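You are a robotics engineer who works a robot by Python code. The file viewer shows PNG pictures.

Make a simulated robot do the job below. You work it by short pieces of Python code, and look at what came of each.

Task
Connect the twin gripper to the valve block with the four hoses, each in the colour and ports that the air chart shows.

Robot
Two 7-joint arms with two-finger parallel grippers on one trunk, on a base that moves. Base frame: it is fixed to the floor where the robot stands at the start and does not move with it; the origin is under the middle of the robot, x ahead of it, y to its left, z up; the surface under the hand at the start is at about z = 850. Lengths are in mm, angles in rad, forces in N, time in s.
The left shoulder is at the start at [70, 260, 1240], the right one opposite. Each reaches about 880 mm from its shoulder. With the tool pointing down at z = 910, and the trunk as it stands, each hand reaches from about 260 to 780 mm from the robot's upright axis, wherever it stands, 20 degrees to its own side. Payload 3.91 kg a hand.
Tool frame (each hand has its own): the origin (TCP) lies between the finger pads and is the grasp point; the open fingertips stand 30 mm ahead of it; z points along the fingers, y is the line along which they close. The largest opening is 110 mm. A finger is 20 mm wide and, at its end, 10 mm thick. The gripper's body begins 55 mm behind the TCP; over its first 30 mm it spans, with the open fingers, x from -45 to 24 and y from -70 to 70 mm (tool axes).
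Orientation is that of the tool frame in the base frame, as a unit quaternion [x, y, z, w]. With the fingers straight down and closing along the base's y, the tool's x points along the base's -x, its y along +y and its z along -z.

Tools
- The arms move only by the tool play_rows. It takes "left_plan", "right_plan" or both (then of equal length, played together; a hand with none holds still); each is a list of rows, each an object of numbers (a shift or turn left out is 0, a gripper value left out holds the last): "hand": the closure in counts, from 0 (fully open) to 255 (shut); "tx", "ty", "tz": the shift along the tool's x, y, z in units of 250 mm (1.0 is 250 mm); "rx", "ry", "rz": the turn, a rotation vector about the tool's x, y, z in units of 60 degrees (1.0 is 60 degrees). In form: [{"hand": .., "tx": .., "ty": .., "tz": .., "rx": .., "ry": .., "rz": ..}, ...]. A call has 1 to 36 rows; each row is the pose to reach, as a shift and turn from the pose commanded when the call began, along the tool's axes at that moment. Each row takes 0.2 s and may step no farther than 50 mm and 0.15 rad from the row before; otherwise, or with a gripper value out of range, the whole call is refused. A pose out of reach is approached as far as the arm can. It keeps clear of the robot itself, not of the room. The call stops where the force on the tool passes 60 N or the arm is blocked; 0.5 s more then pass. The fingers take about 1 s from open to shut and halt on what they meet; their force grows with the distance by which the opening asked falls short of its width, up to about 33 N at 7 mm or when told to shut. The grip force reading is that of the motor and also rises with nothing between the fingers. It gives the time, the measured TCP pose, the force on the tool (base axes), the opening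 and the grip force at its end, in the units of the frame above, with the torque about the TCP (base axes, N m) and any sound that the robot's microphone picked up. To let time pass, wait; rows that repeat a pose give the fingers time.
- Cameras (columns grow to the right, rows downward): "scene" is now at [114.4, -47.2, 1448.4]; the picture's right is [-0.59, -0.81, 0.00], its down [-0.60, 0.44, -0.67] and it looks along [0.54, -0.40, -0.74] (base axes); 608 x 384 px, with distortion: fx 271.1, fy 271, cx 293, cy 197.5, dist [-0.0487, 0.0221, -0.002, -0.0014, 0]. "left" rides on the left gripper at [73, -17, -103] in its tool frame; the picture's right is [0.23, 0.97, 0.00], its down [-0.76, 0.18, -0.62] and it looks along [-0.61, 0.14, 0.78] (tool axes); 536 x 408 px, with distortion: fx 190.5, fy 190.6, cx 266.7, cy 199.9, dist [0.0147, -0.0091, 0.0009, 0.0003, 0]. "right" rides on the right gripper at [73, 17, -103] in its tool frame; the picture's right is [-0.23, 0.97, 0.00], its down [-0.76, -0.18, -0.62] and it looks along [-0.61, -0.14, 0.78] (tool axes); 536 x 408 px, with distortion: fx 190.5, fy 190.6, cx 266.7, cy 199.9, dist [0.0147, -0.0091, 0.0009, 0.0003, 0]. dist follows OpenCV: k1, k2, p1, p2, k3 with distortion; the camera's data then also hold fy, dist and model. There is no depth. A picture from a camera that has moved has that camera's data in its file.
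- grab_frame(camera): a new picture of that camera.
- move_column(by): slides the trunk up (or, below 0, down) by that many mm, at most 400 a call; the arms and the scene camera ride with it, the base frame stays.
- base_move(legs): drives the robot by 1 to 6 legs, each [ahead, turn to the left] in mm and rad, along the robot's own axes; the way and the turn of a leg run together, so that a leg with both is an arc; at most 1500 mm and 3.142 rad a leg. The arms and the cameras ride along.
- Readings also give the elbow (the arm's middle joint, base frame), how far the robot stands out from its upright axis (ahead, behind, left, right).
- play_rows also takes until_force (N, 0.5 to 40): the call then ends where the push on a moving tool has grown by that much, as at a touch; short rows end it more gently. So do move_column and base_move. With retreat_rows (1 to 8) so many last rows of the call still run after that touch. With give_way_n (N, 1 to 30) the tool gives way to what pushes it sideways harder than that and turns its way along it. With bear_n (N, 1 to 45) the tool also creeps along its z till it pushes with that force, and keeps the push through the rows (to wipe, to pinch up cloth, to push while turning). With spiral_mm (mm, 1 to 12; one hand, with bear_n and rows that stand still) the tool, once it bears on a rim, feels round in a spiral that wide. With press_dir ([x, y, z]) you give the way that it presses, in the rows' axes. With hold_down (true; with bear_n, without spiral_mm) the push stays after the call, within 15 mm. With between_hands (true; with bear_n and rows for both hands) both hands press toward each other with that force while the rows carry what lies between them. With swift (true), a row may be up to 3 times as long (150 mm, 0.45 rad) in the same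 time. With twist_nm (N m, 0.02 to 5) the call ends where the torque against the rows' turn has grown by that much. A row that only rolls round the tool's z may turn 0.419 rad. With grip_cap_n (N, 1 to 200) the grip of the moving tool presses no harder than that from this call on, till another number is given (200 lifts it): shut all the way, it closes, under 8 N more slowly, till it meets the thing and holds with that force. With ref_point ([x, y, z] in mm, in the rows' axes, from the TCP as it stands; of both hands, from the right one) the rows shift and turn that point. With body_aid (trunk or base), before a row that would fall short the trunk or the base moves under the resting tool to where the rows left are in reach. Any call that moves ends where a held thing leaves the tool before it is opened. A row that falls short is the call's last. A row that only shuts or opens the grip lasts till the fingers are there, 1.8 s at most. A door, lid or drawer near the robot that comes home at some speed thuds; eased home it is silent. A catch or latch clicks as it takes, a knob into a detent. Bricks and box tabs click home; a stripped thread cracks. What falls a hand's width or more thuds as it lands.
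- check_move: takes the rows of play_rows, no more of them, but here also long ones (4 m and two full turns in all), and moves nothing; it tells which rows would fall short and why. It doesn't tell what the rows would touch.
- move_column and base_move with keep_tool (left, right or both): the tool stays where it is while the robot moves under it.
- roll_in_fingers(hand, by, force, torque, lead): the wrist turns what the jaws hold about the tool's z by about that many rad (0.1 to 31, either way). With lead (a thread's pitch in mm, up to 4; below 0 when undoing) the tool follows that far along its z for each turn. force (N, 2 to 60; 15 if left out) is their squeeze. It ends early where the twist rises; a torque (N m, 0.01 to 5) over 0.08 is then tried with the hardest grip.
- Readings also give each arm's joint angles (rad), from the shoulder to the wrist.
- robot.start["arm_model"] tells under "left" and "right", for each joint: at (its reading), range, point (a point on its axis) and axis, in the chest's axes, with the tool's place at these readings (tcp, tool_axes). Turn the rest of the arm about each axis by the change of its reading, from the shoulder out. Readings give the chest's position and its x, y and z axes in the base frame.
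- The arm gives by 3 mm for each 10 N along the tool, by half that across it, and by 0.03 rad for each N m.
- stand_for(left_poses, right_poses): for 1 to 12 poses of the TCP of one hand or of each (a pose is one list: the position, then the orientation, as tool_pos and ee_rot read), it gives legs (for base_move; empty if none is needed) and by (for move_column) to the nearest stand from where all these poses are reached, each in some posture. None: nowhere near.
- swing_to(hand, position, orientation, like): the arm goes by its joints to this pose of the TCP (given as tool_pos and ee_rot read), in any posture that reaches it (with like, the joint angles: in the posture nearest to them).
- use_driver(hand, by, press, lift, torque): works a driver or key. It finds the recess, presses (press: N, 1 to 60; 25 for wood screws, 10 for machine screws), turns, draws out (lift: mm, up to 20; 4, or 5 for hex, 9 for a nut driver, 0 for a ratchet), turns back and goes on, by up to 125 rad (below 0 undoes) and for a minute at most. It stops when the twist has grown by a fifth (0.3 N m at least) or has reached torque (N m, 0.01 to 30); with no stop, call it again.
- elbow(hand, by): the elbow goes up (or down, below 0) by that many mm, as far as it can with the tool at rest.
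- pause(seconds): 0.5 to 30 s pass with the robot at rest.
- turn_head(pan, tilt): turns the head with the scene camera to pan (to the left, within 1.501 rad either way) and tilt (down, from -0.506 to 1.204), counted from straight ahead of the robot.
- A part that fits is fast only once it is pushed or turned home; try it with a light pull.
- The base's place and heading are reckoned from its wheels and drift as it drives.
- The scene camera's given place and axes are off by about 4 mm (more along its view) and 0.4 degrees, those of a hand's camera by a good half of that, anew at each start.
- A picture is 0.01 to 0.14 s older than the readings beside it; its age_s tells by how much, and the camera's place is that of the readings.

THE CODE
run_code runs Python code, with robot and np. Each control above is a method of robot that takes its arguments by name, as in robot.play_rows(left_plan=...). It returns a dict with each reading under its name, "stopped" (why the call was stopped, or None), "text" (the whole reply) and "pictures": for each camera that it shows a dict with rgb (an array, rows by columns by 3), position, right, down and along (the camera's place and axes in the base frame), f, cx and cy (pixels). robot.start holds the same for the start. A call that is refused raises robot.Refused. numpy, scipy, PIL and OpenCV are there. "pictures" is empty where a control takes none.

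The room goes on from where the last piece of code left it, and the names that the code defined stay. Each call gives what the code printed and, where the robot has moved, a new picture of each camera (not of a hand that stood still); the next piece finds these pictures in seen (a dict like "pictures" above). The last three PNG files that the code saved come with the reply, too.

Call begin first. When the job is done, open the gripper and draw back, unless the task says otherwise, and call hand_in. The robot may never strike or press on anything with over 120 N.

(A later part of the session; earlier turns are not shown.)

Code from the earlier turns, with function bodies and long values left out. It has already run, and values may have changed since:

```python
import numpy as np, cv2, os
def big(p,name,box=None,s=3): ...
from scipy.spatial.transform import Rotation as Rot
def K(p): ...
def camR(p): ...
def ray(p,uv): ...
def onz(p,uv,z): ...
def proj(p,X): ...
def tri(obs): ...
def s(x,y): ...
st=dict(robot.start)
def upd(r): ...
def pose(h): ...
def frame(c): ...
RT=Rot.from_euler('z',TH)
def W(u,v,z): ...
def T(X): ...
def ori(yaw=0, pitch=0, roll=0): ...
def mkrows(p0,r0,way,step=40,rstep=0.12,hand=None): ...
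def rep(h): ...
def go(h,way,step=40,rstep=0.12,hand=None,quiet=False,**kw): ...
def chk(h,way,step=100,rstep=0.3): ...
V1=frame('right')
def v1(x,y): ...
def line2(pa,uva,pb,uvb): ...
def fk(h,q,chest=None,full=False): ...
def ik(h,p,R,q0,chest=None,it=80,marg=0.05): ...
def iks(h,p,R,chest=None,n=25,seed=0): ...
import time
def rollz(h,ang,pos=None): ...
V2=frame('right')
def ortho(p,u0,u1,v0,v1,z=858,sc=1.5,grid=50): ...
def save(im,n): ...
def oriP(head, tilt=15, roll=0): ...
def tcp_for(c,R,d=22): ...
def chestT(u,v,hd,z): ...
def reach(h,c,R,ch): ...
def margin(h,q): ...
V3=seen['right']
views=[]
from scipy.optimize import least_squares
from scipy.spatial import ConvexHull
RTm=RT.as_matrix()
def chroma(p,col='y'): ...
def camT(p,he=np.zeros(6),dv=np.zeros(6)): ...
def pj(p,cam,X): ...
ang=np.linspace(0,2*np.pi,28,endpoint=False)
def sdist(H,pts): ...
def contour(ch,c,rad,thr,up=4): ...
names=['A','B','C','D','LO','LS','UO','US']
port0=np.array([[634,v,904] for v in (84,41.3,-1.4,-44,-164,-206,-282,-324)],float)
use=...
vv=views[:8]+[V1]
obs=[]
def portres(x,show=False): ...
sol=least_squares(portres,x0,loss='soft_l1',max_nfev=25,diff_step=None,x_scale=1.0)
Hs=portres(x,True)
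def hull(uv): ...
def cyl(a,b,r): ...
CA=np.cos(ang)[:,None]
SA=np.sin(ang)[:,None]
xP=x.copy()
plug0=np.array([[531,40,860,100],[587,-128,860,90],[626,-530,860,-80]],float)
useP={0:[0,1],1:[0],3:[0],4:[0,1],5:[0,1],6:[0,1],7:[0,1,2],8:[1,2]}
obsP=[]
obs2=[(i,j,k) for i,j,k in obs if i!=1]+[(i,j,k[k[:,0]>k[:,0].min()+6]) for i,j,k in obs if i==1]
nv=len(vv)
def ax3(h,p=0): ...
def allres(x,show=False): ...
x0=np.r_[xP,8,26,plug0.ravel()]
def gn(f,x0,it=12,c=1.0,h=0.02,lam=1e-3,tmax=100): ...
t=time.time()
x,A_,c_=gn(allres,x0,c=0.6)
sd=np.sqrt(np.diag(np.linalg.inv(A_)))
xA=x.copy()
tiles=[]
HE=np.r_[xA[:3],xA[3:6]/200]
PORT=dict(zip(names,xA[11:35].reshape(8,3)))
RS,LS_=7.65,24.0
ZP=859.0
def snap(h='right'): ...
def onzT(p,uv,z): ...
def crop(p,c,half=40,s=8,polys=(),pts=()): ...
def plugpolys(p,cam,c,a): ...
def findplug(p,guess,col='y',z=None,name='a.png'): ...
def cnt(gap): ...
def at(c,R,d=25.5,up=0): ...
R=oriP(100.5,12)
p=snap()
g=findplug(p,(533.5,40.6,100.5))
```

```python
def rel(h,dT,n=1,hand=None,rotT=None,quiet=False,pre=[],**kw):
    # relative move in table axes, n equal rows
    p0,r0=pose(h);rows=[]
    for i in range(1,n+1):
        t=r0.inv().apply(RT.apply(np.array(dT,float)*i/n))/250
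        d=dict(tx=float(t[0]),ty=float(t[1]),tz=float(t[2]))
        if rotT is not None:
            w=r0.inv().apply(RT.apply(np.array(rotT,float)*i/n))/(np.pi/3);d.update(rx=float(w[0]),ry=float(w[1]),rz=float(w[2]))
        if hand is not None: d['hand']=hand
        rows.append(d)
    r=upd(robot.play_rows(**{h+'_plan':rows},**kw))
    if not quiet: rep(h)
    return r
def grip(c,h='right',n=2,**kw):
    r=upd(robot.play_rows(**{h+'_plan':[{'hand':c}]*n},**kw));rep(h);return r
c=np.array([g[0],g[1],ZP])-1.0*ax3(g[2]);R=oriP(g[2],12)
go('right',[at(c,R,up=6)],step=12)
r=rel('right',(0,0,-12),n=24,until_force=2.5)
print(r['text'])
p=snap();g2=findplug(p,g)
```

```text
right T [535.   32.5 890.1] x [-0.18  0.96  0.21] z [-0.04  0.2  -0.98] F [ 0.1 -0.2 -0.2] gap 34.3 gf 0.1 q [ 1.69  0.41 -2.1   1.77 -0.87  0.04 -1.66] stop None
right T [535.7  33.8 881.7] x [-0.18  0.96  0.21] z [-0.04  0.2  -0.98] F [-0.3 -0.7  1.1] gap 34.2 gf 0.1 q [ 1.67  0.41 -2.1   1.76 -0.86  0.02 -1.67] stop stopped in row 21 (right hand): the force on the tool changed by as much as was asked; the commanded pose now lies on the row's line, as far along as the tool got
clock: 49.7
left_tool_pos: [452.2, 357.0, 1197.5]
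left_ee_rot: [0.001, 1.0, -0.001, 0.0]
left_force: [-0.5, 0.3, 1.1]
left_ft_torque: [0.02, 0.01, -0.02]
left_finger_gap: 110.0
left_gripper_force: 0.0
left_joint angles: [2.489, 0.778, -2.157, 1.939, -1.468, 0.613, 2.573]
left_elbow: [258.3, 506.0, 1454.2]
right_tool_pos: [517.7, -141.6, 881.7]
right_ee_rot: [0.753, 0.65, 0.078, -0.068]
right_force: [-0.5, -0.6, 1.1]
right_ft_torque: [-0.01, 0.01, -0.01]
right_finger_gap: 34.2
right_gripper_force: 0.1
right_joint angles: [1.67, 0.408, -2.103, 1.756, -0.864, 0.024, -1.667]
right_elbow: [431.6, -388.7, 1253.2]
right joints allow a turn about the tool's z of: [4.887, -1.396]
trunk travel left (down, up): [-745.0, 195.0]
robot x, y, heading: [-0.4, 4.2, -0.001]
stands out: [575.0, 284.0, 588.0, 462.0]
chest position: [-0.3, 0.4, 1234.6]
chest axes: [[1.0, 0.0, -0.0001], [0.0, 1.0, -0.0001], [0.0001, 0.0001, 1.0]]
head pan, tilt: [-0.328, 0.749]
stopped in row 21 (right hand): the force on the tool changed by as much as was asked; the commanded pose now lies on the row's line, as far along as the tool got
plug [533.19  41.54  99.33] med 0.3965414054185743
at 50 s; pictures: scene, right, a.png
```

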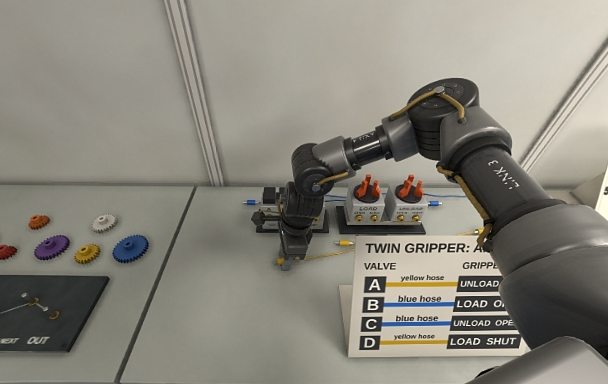

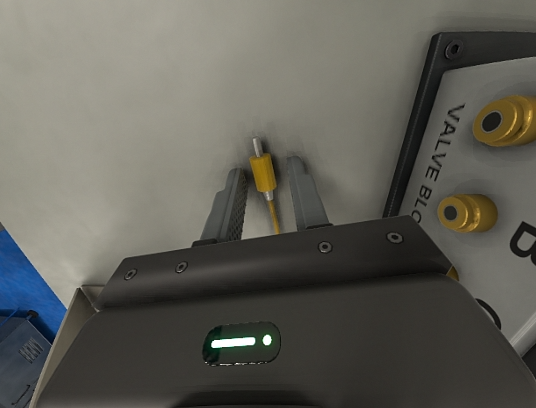

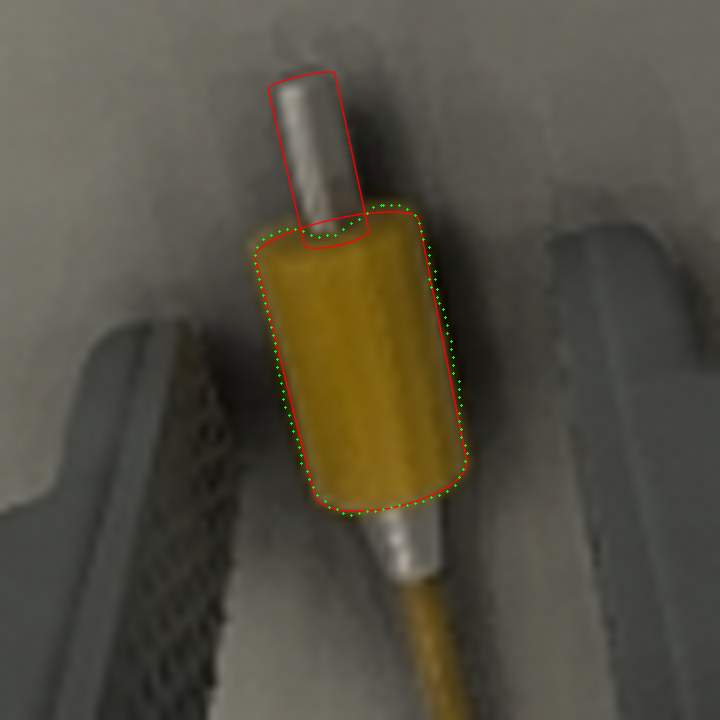

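```python
rel('right',(0,0,0.7),n=1)
grip(255,n=3)
pg=snap()
rel('right',(0,0,30),n=3)
ph=snap()
def toolcam(p):
    # camera pose in tool frame, with calibration (constant)
    return CT
o,Rc=camT(ph,HE);tp,tq=ph['tcp'];Rt=RTm.T@tq.as_matrix()
cs=[]
for v_ in views:
    o,Rc=camT(v_,HE);tp,tq=v_['tcp'];Rt=RTm.T@tq.as_matrix();cs.append((Rt.T@(o-T(tp)),Rt.T@Rc))
CT=(np.mean([c[0] for c in cs],0),Rot.from_matrix([c[1] for c in cs]).mean().as_matrix());print(CT,np.std([c[0] for c in cs],0))
tp,tq=pg['tcp'];Rt=RTm.T@tq.as_matrix()
cT=Rt.T@(np.array([g2[0],g2[1],858.5])-T(tp));print(cT);cT[1]=0;aT=np.array([np.cos(np.radians(12)),0,np.sin(np.radians(12))])
save(np.hstack([crop(q,pj(q,CT,cT)[0],40,8,plugpolys(q,CT,cT,aT)) for q in (pg,ph)]),'a.png')
```

```text
right T [536.8  33.1 883.1] x [-0.18  0.96  0.21] z [-0.04  0.2  -0.98] F [-0.5  0.2  0.8] gap 34.1 gf 0.1 q [ 1.67  0.41 -2.1   1.76 -0.87  0.03 -1.67] stop None
right T [537.   33.3 883. ] x [-0.18  0.96  0.21] z [-0.04  0.2  -0.98] F [-0.9 -0.7 -0.3] gap 14.8 gf 33.1 q [ 1.67  0.41 -2.1   1.75 -0.86  0.03 -1.68] stop None
right T [535.9  31.6 912.6] x [-0.18  0.96  0.21] z [-0.04  0.2  -0.98] F [ 0.7  0.7 -0.3] gap 14.8 gf 32.7 q [ 1.73  0.42 -2.08  1.79 -0.9   0.07 -1.65] stop None
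(array([  74.64,   18.86, -101.59]), array([[-0.23, -0.76, -0.61],
       [ 0.97, -0.18, -0.14],
       [ 0.  , -0.62,  0.78]])) [1.08 0.75 1.01]
[ 3.51 -2.09 25.8 ]
at 53 s; pictures: scene, right, a.png
```

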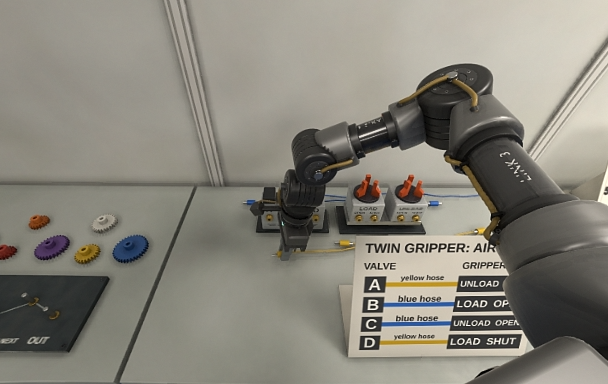

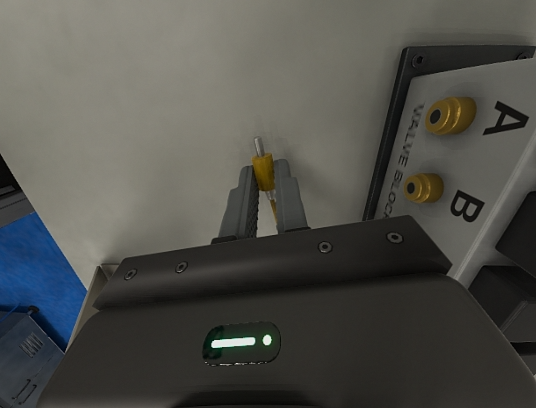

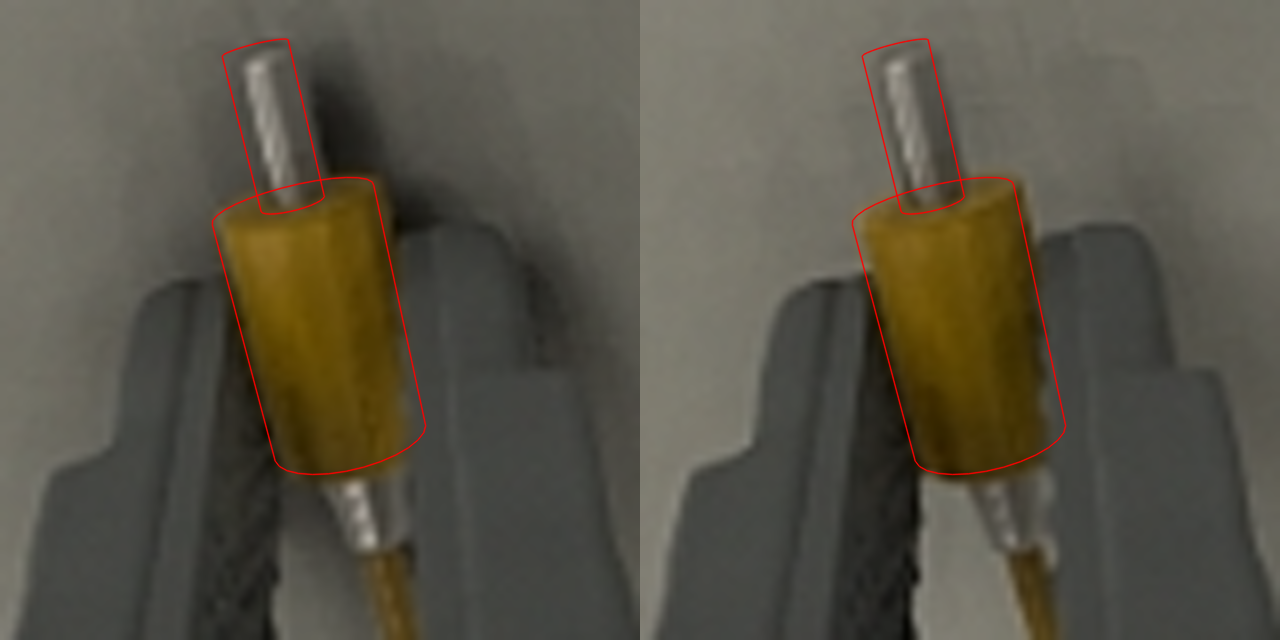

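```python
Rn=CT[1];CT=(np.array([73,17,-103.])+Rn@HE[:3],Rn);print(CT[0])
def inhand(p,tilt=12,col='y',d0=None,name='b.png'):
    # plug axis lies level at grasp; its height under the TCP at the grasp is d0
    d0=24.3 if d0 is None else d0
    t=np.radians(tilt);a0=np.array([np.cos(t),0,np.sin(t)]);dn=np.array([-np.sin(t),0,np.cos(t)])
    c0=dn*d0+a0*7
    k=contour(chroma(p,col),pj(p,CT,c0)[0],32,0.45)
    def mk(x): return dn*d0+a0*x[0]+np.array([0,x[1],0]),a0*np.cos(x[2]/57.3)+np.array([0,np.sin(x[2]/57.3),0])
    def f(x):
        c,a=mk(x);return np.r_[sdist(hull(pj(p,CT,cyl(c-a*12,c+a*12,7.9))),k)/0.4,x[2]*3]
    x,A,_=gn(f,[7,0,0],it=20,c=0.5);c,a=mk(x)
    save(crop(p,pj(p,CT,c)[0],40,8,plugpolys(p,CT,c,a),k),name);print('inhand',x,c,'med',np.median(np.abs(f(x)))*.4)
    return c,a
cH,aH=inhand(ph)
HD=-0.4;AX=ax3(HD)
def pose_for_tip(tip,cH,aH,head=HD,tilt=12):
    R=oriP(head,tilt);return W(*tip)-R.apply(cH+aH*26),R
r1,r2,l1,l2=xA[6:10]
def portH(p,cam,j):
    X=PORT[j];return hull(pj(p,cam,cyl(X+AX*l2,X+AX*l1,r1))),hull(pj(p,cam,cyl(X,X+AX*l2,r2)))
def locate(p,js,tgt,cH,aH,name='a.png',thr=0.38):
    ch=chroma(p);cam=camT(p,HE);ks=[]
    for j in js:
        X=PORT[j]+[6,0,0];c=pj(p,cam,X)[0]
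        k=contour(ch,c,190*15/((X-cam[0])@cam[1][:,2])*1.25,thr)
        if k is not None and len(k)>10: ks.append((j,k))
    def f(x):
        cam=camT(p,HE,np.r_[x[:3],x[3:]/200]);res=[]
        for j,k in ks:
            H1,H2=portH(p,cam,j);res.append(np.minimum(sdist(H1,k),sdist(H2,k))/0.4*np.sqrt(12/len(k)))
        return np.concatenate(res+[x[:3]/0.9,x[3:]/0.35])
    x,A,_=gn(f,np.zeros(6),it=15,c=0.5);cam=camT(p,HE,np.r_[x[:3],x[3:]/200])
    Rt=cam[1]@CT[1].T;tp=cam[0]-Rt@CT[0]
    tip=tp+Rt@(cH+aH*26);a=Rt@aH;e=PORT[tgt]-tip
    polys=[H for j,k in ks for H in portH(p,cam,j)]+plugpolys(p,CT,cH,aH)
    save(crop(p,pj(p,CT,cH+aH*26)[0],70,7,polys),name)
    print('cam corr',x,'| port-tip',e.round(2),'axis',a.round(3),'n',len(ks));return e,a
pt,R=pose_for_tip(PORT['A']-AX*6,cH,aH)
p0,_=pose('right')
go('right',[(W(545,50,945),oriP(70,12)),(pt-W(20,0,0),R),(pt,R)],step=15,rstep=0.1)
p=snap();e,a=locate(p,'ABCD','A',cH,aH)
```

```text
[  74.52   18.46 -101.51]
inhand [ 8.13 -0.32  0.6 ] [ 2.9  -0.32 25.46] med 0.4866916027378352
right T [590.1  79.8 933.9] x [ 0.98 -0.01  0.21] z [ 0.21 -0.01 -0.98] F [-0.7 -0.4  0.3] gap 14.8 gf 33.1 q [ 1.73  0.17 -1.99  1.53 -1.21 -0.04  0.12] stop None
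cam corr [ 0.08 -1.1   0.22 -0.07 -1.52 -0.38] | port-tip [ 3.71 -1.19  0.68] axis [ 1.   -0.02  0.01] n 4
at 57 s; pictures: scene, right, b.png, a.png
```

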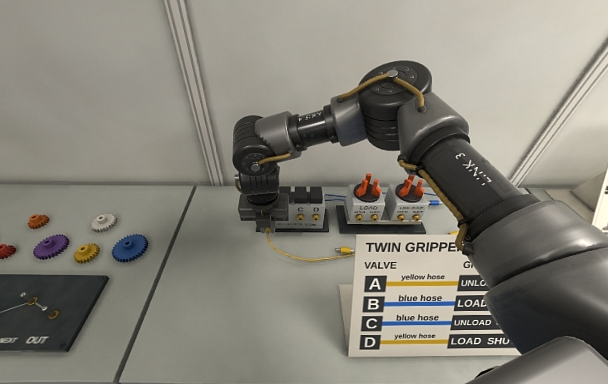

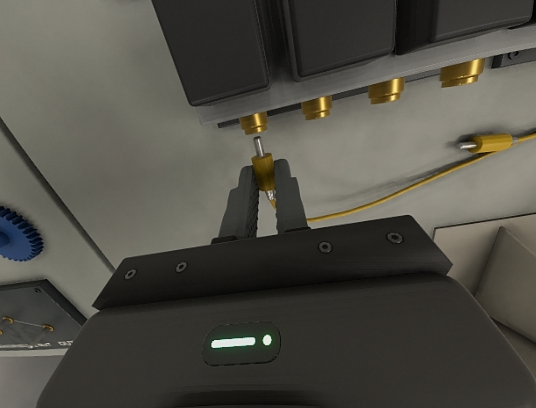

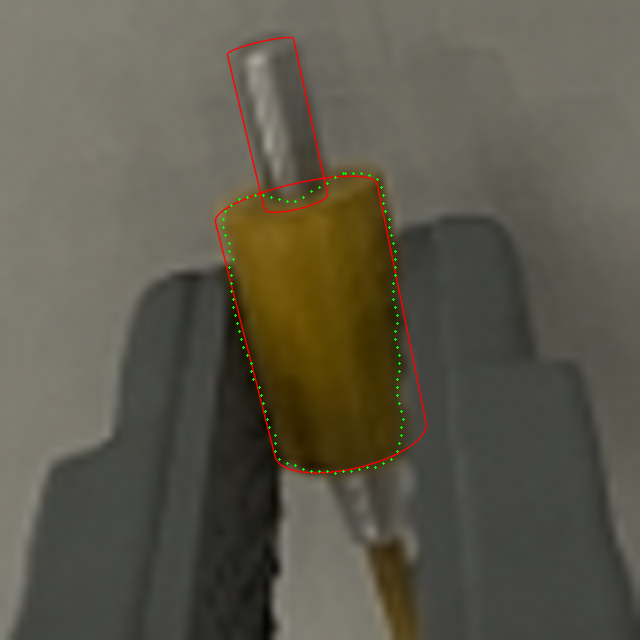

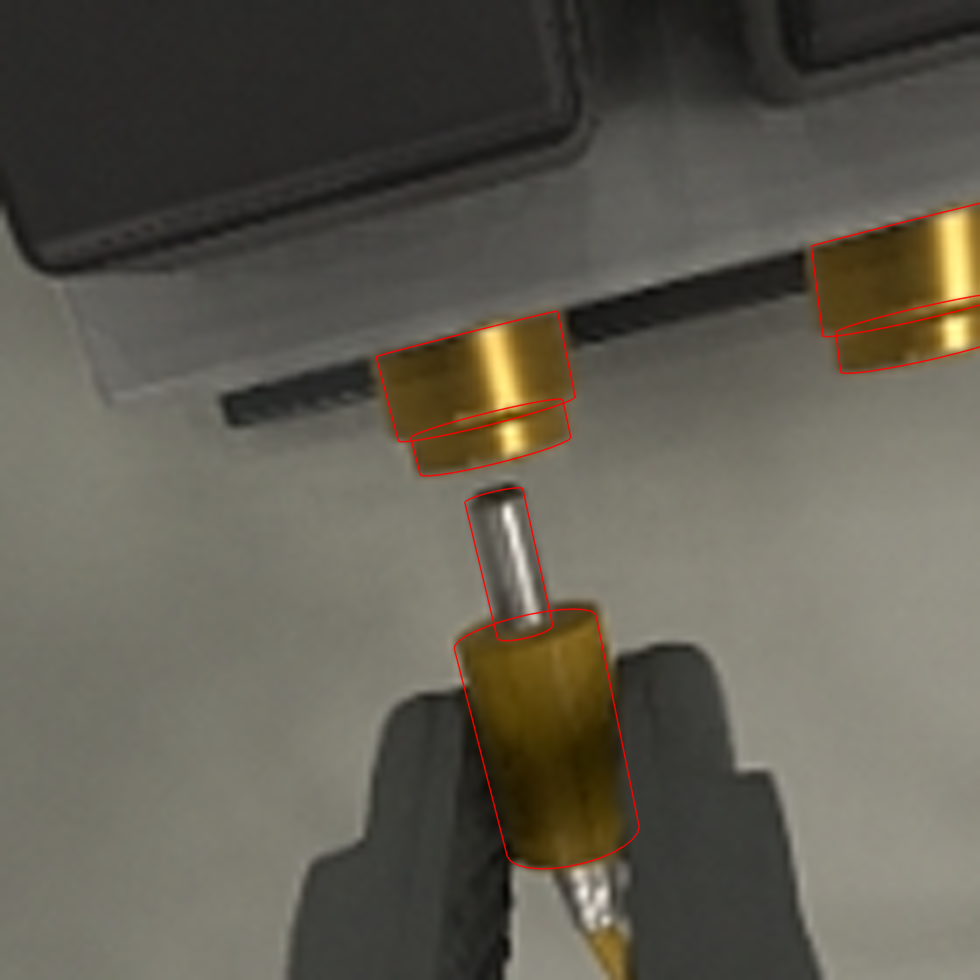

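```python
rel('right',(0,-1.1,0.5),n=2)
p=snap();e,a=locate(p,'ABCD','A',cH,aH)
r=rel('right',AX*20,n=25,until_force=6)
print(r['text'].split('head pan')[1])
p=snap();e,a=locate(p,'BCD','A',cH,aH,name='b.png')
```

```text
right T [590.   79.2 935.7] x [ 0.98 -0.01  0.21] z [ 0.21 -0.01 -0.98] F [ 0.4 -0.1  0. ] gap 14.8 gf 32.9 q [ 1.73  0.18 -1.99  1.53 -1.21 -0.04  0.12] stop None
cam corr [-0.08 -0.72 -0.38  0.03 -1.81  0.02] | port-tip [ 3.8  -0.37  0.01] axis [ 1.   -0.02  0.01] n 4
right T [595.8  78.2 936.1] x [ 0.98 -0.    0.21] z [ 0.21 -0.   -0.98] F [-0.3  1.6  0.7] gap 14.8 gf 32.7 q [ 1.73  0.18 -1.99  1.52 -1.21 -0.03  0.1 ] stop stopped in row 9 (right hand): the force on the tool changed by as much as was asked; the commanded pose now lies on the row's line, as far along as the tool got
, tilt: [-0.328, 0.749]
stopped in row 9 (right hand): the force on the tool changed by as much as was asked; the commanded pose now lies on the row's line, as far along as the tool got
cam corr [ -7.33  -0.87   1.9    0.11 -12.91   0.01] | port-tip [-2.41 -0.61 -1.21] axis [ 1.   -0.02  0.06] n 3
at 60 s; pictures: scene, right, a.png, b.png
```

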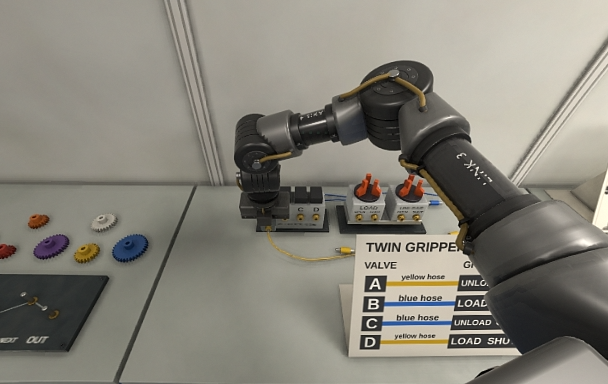

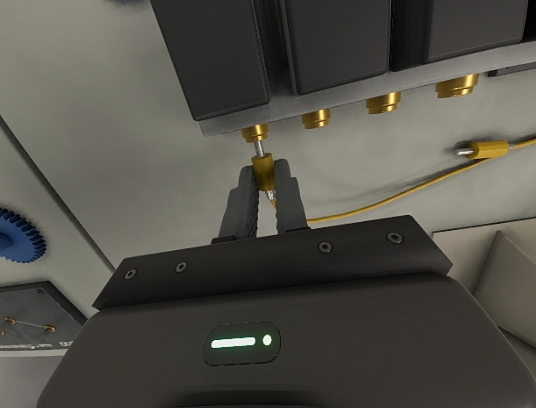

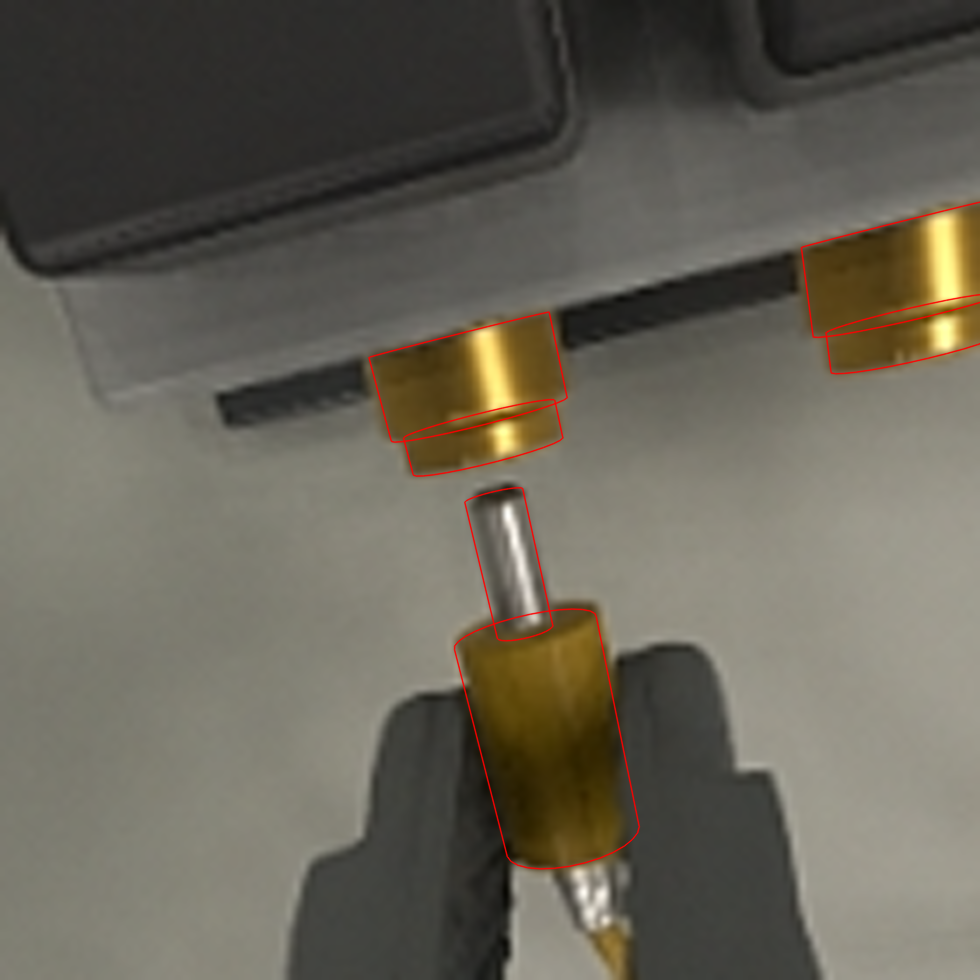

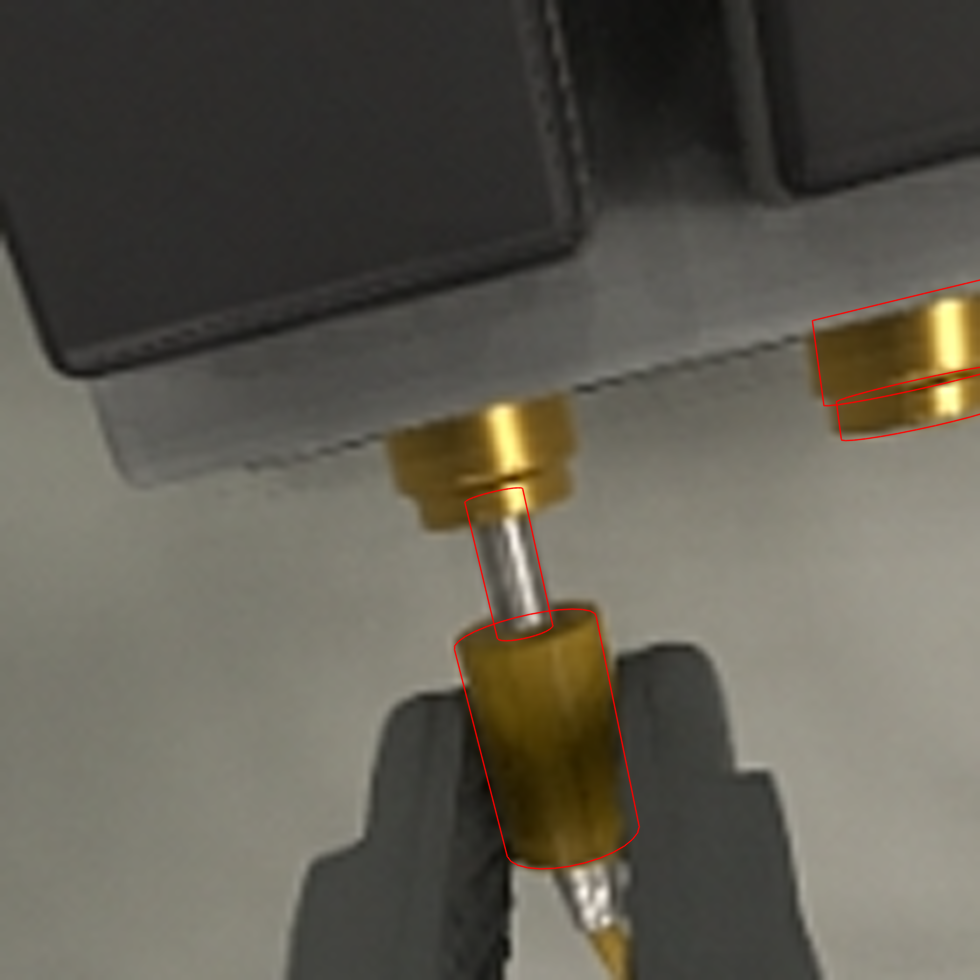

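```python
def step(d,n=3,h='right'):
    p0,r0=pose(h);t=r0.inv().apply(RT.apply(np.array(d,float)))/250
    r=upd(robot.play_rows(**{h+'_plan':[dict(tx=float(t[0]),ty=float(t[1]),tz=float(t[2]))]*n}))
    F=T(st[h+'_force']);print('T',T(pose(h)[0]).round(1),'F',F.round(1),'M',T(st[h+'_ft_torque']).round(2),st['stopped'] or '',[l for l in r['text'].split('\n') if 'sound' in l or 'click' in l or 'mean' in l]);return F
for i in range(5):
    F=step(AX*0.7)
    if np.linalg.norm(F)>16: break
p=snap();save(crop(p,pj(p,CT,cH+aH*26)[0],70,7,plugpolys(p,CT,cH,aH)),'a.png')
```

```text
T [596.   78.2 936. ] F [-2.3  2.4  2.3] M [ 0.05 -0.02  0.05]  ['left_mean force: [0.05, 0.21, 0.03]', 'right_mean force: [-0.91, 2.86, 1.81]']
T [596.4  78.2 936.1] F [-1.6  2.5  1.5] M [0.09 0.   0.14]  ['left_mean force: [0.23, 0.26, 0.07]', 'right_mean force: [-1.12, 2.64, 0.9]']
T [598.1  79.2 935.5] F [-2.5  2.4  1.1] M [0.06 0.02 0.06]  ['left_mean force: [0.28, -0.08, -0.02]', 'right_mean force: [-1.39, 2.9, 0.47]']
T [598.1  79.2 935.5] F [-2.7  1.3  0.3] M [ 0.05 -0.02  0.07]  ['left_mean force: [0.11, -0.11, 0.03]', 'right_mean force: [-1.31, 2.92, 0.56]']
T [598.1  79.2 935.5] F [-2.2  3.  -0.2] M [0.05 0.05 0.08]  ['left_mean force: [-0.1, -0.19, -0.15]', 'right_mean force: [-1.12, 3.0, 1.04]']
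at 64 s; pictures: scene, a.png
```

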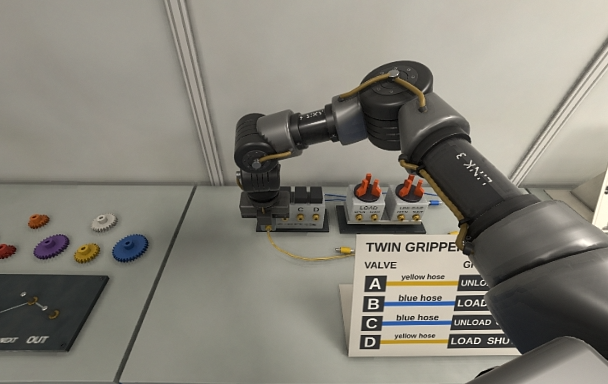

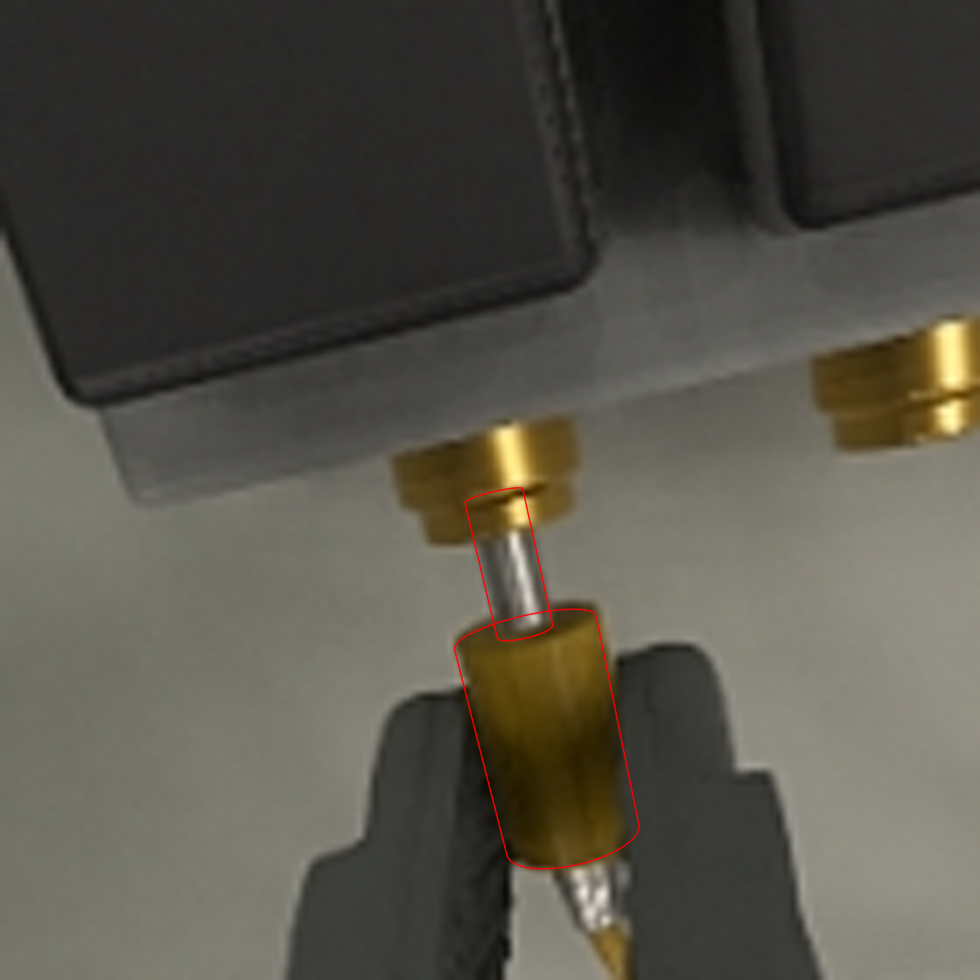

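```python
def step(d,n=3,h='right'):
    p0,r0=pose(h);t=r0.inv().apply(RT.apply(np.array(d,float)))/250
    r=upd(robot.play_rows(**{h+'_plan':[dict(tx=float(t[0]),ty=float(t[1]),tz=float(t[2]))]*n}))
    F=T(r.get(h+'_mean force',r[h+'_force']))
    ex=[l for l in r['text'].split('\n') if not l.startswith(('left','right_','right joints','clock','trunk','robot x','stands','chest','head'))]
    print('T',T(pose(h)[0]).round(1),'F',F.round(1),'M',T(st[h+'_ft_torque']).round(2),ex);return F
F=step(AX*1.5+[0,0.4,0.1])
for i in range(9):
    F=step(AX*1.2+np.array([0,F[1],F[2]])*0.1)
    if -F[0]>18: break
p=snap();save(crop(p,pj(p,CT,cH+aH*26)[0],70,7,plugpolys(p,CT,cH,aH)),'a.png')
```

```text
T [597.7  79.2 936.4] F [-3.9  0.7  0.8] M [0.02 0.05 0.  ] []
T [600.9  79.9 935.5] F [-3.   0.1  0.9] M [ 0.06 -0.01  0.04] []
T [602.   78.2 934.7] F [-4.4  0.6  0.4] M [0.01 0.07 0.01] []
T [602.   78.2 934.7] F [-4.6  0.   0.8] M [0.02 0.07 0.03] []
T [601.2  79.6 935.8] F [-6.8  1.4  0.5] M [0.02 0.13 0.01] []
T [601.5  79.5 935.9] F [-7.3  1.8  0.3] M [0.03 0.19 0.08] []
T [603.   78.8 936.2] F [-9.1  1.6  0.3] M [0.06 0.2  0.09] []
T [604.   78.  936.3] F [-10.7   0.8   0.7] M [0.03 0.23 0.07] []
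T [605.8  77.7 935.4] F [-9.1 -0.   0.4] M [ 0.01  0.15 -0.01] ['heard: snap']
T [607.8  79.1 934.9] F [-9.2 -0.   0.4] M [0.01 0.22 0.02] []
at 71 s; pictures: scene, right, a.png
```

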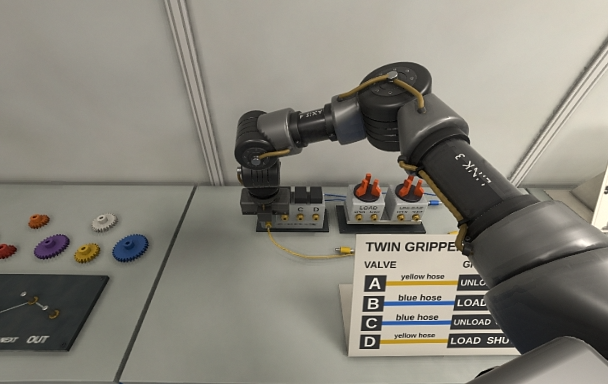

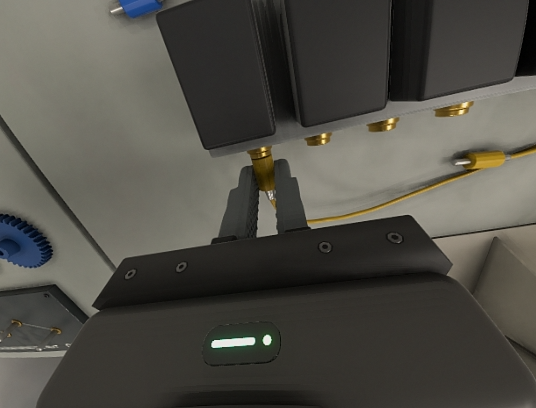

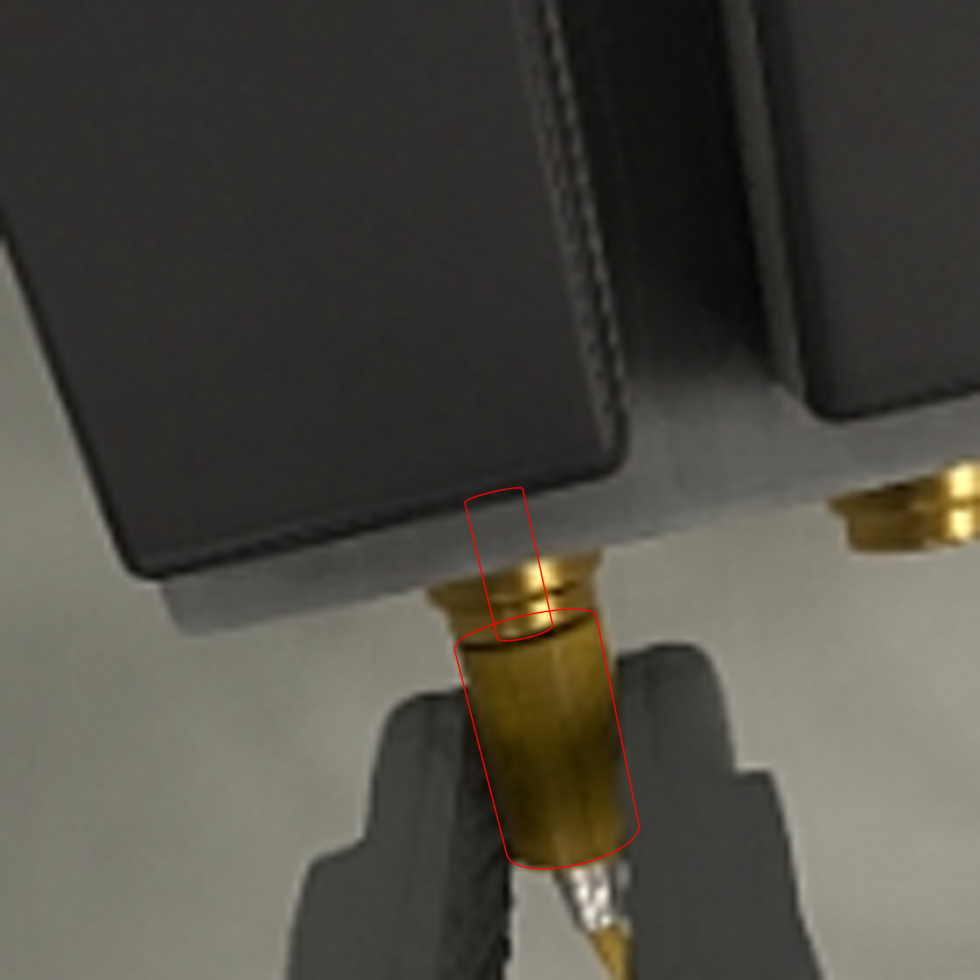

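```python
for i in range(3):
    F=step(AX*0.8)
    if -F[0]>15: break
print('pull')
for i in range(8):
    F=step(-AX*(1.5 if F[0]<-6 else 0.7))
    if F[0]>5: break
p=snap();save(crop(p,pj(p,CT,cH+aH*26)[0],70,7,plugpolys(p,CT,cH,aH)),'a.png')
```

```text
T [608.3  79.6 936.6] F [-9.   0.4  0.2] M [0.05 0.19 0.01] []
T [608.5  79.6 936.7] F [-11.1   0.    0.3] M [0.02 0.3  0.05] []
T [608.5  79.7 936.7] F [-12.   -0.1   0.8] M [-0.01  0.29  0.03] []
pull
T [608.4  79.7 936.6] F [-10.2   0.5   1.1] M [-0.    0.28 -0.02] []
T [608.4  79.7 936.5] F [-6.3  0.4  1. ] M [0.05 0.24 0.  ] []
T [608.3  79.6 936.5] F [-4.   1.   1.1] M [0.02 0.16 0.  ] []
T [608.2  79.7 936.4] F [-2.2  0.2  0.2] M [0.01 0.09 0.05] []
T [608.2  79.7 936.4] F [-0.6  0.1  0.3] M [-0.01  0.06  0.01] []
T [608.1  79.6 936.3] F [ 2.2 -0.3  0.5] M [-0.03 -0.03  0.  ] []
T [608.   79.7 936.2] F [ 4.3 -0.4  0.5] M [-0.03 -0.05 -0.01] []
T [608.   79.7 936.2] F [ 4.2 -0.4  1.1] M [ 0.03 -0.11  0.01] []
at 79 s; pictures: scene, a.png
```

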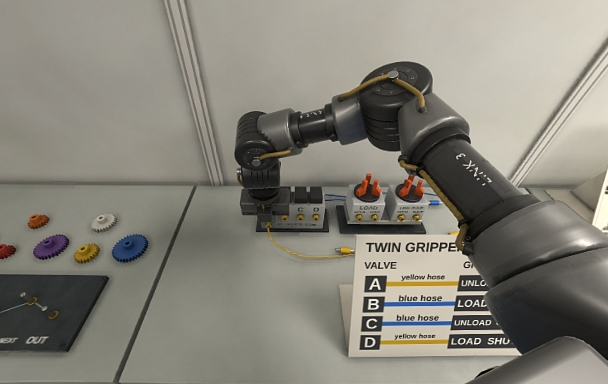

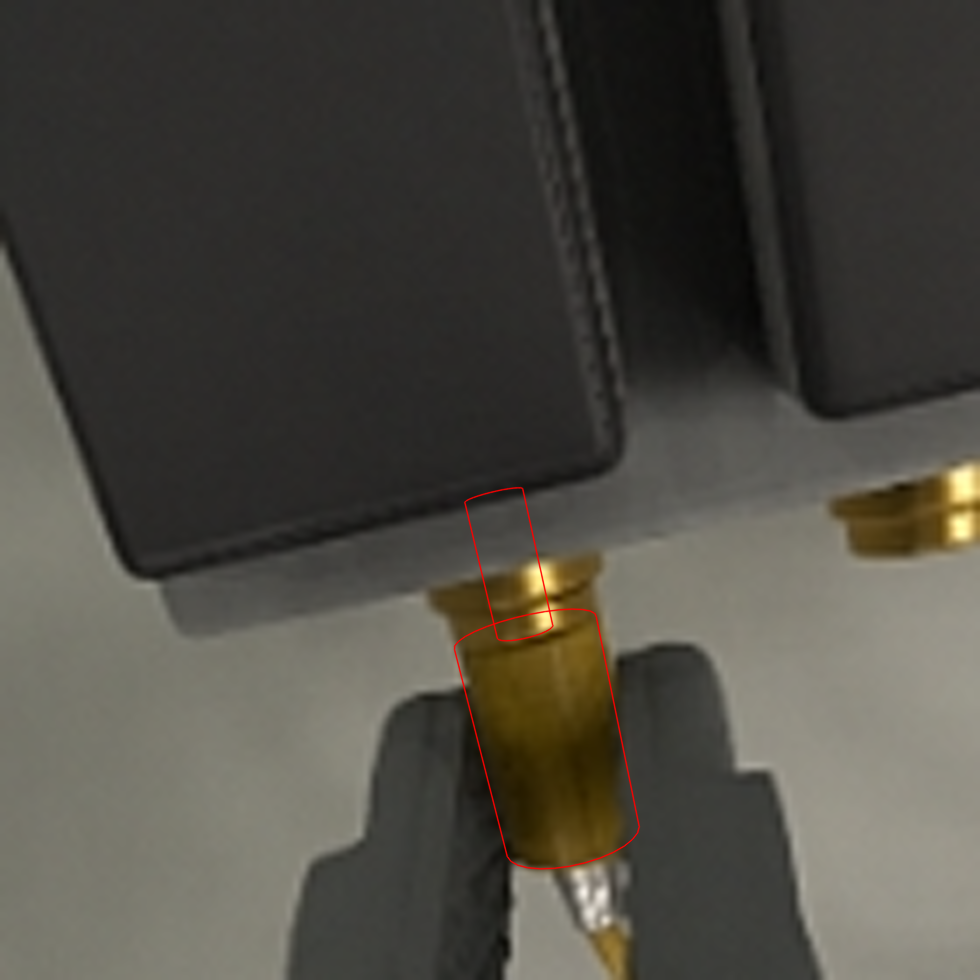

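```python
step(AX*1.6)
grip(cnt(26),n=3)
rel('right',(-10,0,45),n=4)
go('right',[(W(575,20,985),oriP(10,15))])
p=snap();big(p,'a.png',(100,0,536,260),3)
go('right',[(W(555,-110,975),oriP(88,12))])
p=snap();big(p,'b.png',(100,0,536,260),3);pY=p
```

```text
T [608.   79.7 936.2] F [2.4 0.1 1.1] M [ 0.01 -0.08  0.01] []
right T [606.5  79.5 935.3] x [ 0.98 -0.01  0.21] z [ 0.21 -0.   -0.98] F [ 0.3  0.3 -0.4] gap 25.6 gf 0.0 q [ 1.72  0.18 -2.    1.47 -1.2  -0.02  0.07] stop None
right T [596.9  80.2 980.5] x [ 0.98 -0.01  0.21] z [ 0.21 -0.   -0.98] F [ 0.2  0.2 -0.6] gap 25.6 gf 0.0 q [ 1.83  0.18 -2.    1.55 -1.22  0.05  0.13] stop None
right T [576.7  18.  986.1] x [0.95 0.17 0.26] z [ 0.25  0.04 -0.97] F [ 0.5 -0.7 -0.5] gap 25.6 gf 0.0 q [ 1.89  0.35 -2.03  1.86 -1.17 -0.07  0.06] stop None
right T [ 554.2 -109.3  975. ] x [0.04 0.98 0.21] z [ 0.01  0.21 -0.98] F [-0.3 -0.3  0.1] gap 25.6 gf 0.1 q [ 1.95  0.8  -2.16  2.02 -0.97  0.1  -1.59] stop None
at 86 s; pictures: scene, right, a.png, b.png
```

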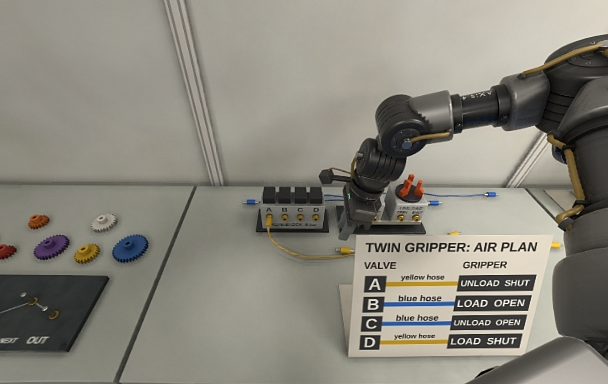

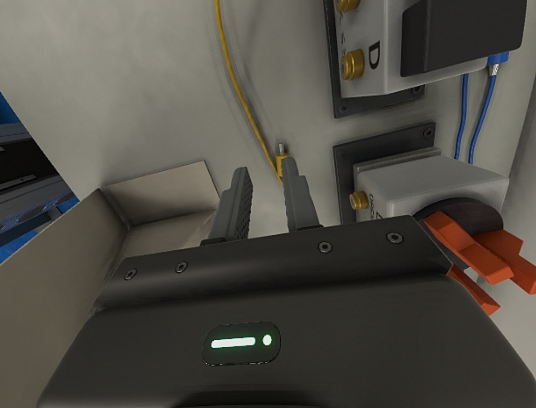

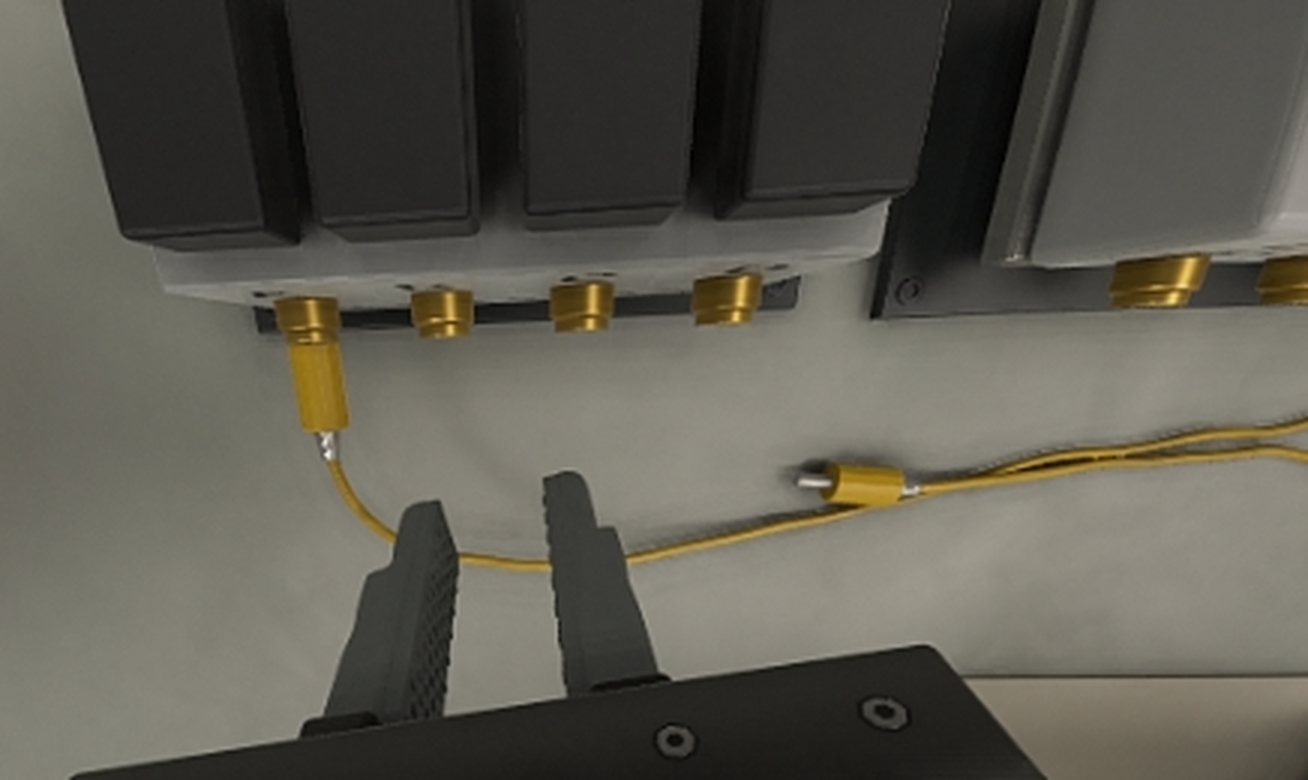

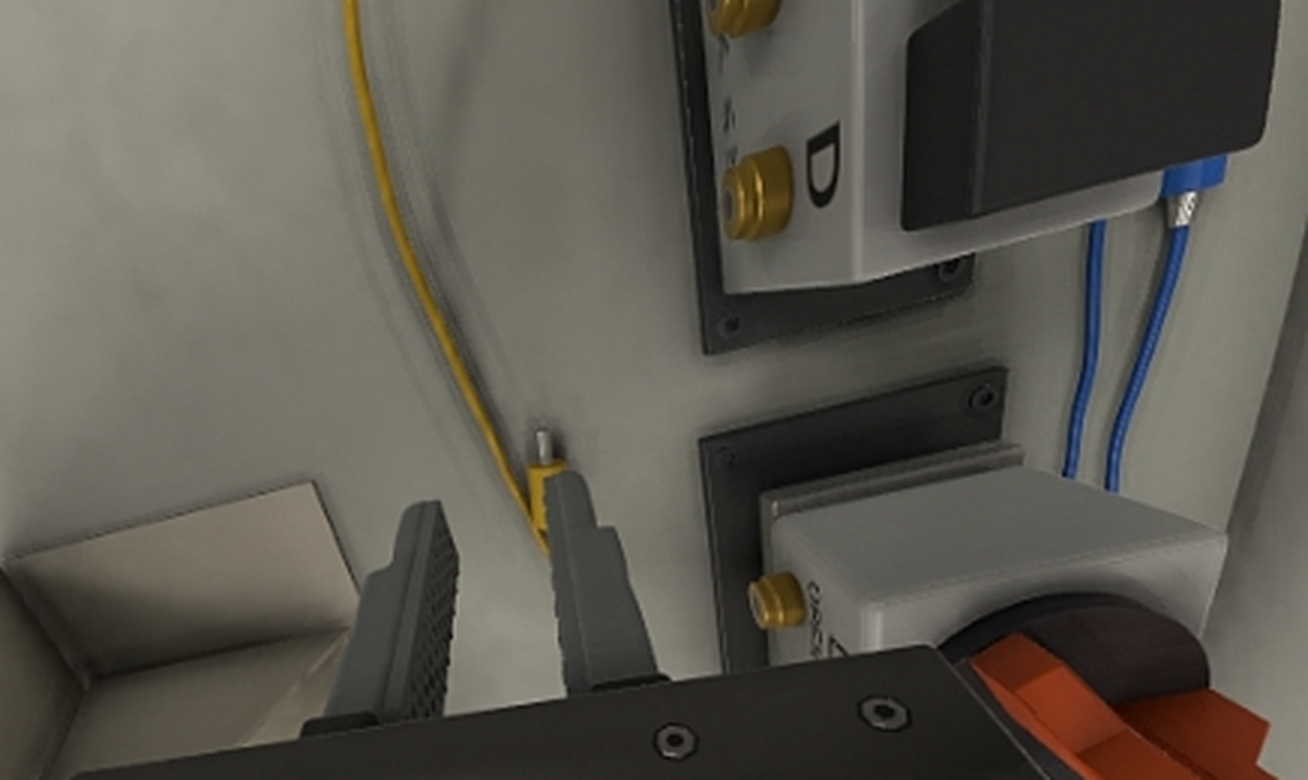

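```python
def triT(obs):
    A=np.zeros((3,3));b=np.zeros(3)
    for p,uv in obs:
        o,Rc=camT(p,HE);x=cv2.undistortPoints(np.array([[uv]],float),K(p),np.array(p['dist'],float))[0,0];d=Rc@[x[0],x[1],1];d/=np.linalg.norm(d)
        M=np.eye(3)-np.outer(d,d);A+=M;b+=M@o
    X=np.linalg.solve(A,b);return X.round(1),[(pj(p,camT(p,HE),X)[0]-uv).round(1).tolist() for p,uv in obs]
pa=views[-2]
g=findplug(pa,(560,-120,80),name='c.png')
def b3(x,y): return (100+x/3,y/3)
print('cube corner',triT([(pY,b3(872,606)),(views[6],(698-536,389-280))]))
print('cube back corner',triT([(pY,b3(1226,540)),(V2,v1(625,198))]))
print('valve corner',triT([(pY,b3(857,280)),(pa,b3(880,250))]))
print('coil corner',triT([(pY,b3(978,214)),(pa,b3(915,186))]))
print('chart foot',onzT(pY,b3(315,483),853))
print('chart top',triT([(V3,(296,141)),(V2,(530,235))]))
def orthoT(p,u0,u1,v0,v1,z=855,sc=1.5,grid=50):
    o,Rc=camT(p,HE);q=dict(p);q['position']=RTm@o;M=RTm@Rc;q['right'],q['down'],q['along']=M.T
    return ortho(q,u0,u1,v0,v1,z,sc,grid)
save(orthoT(pa,450,700,-450,150,sc=2.2),'a.png')
```

```text
plug [ 560.68 -118.51  103.15] med 3.1871601411399837
cube corner (array([ 647.6, -146.7,  953.7]), [[6.5, -1.4], [5.0, 6.4]])
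cube back corner (array([ 723. , -147. ,  953.5]), [[1.5, -1.4], [0.9, 0.1]])
valve corner (array([640.2, -69.8, 950.2]), [[-0.8, -0.4], [0.8, -0.7]])
coil corner (array([648.1, -62.9, 972.5]), [[-1.3, -0.6], [1.3, -1.1]])
chart foot [470.59 -97.94 853.  ]
chart top (array([ 456.2, -414.1, 1073.8]), [[-10.7, 15.3], [37.0, -19.8]])
at 86 s; pictures: c.png, a.png
```

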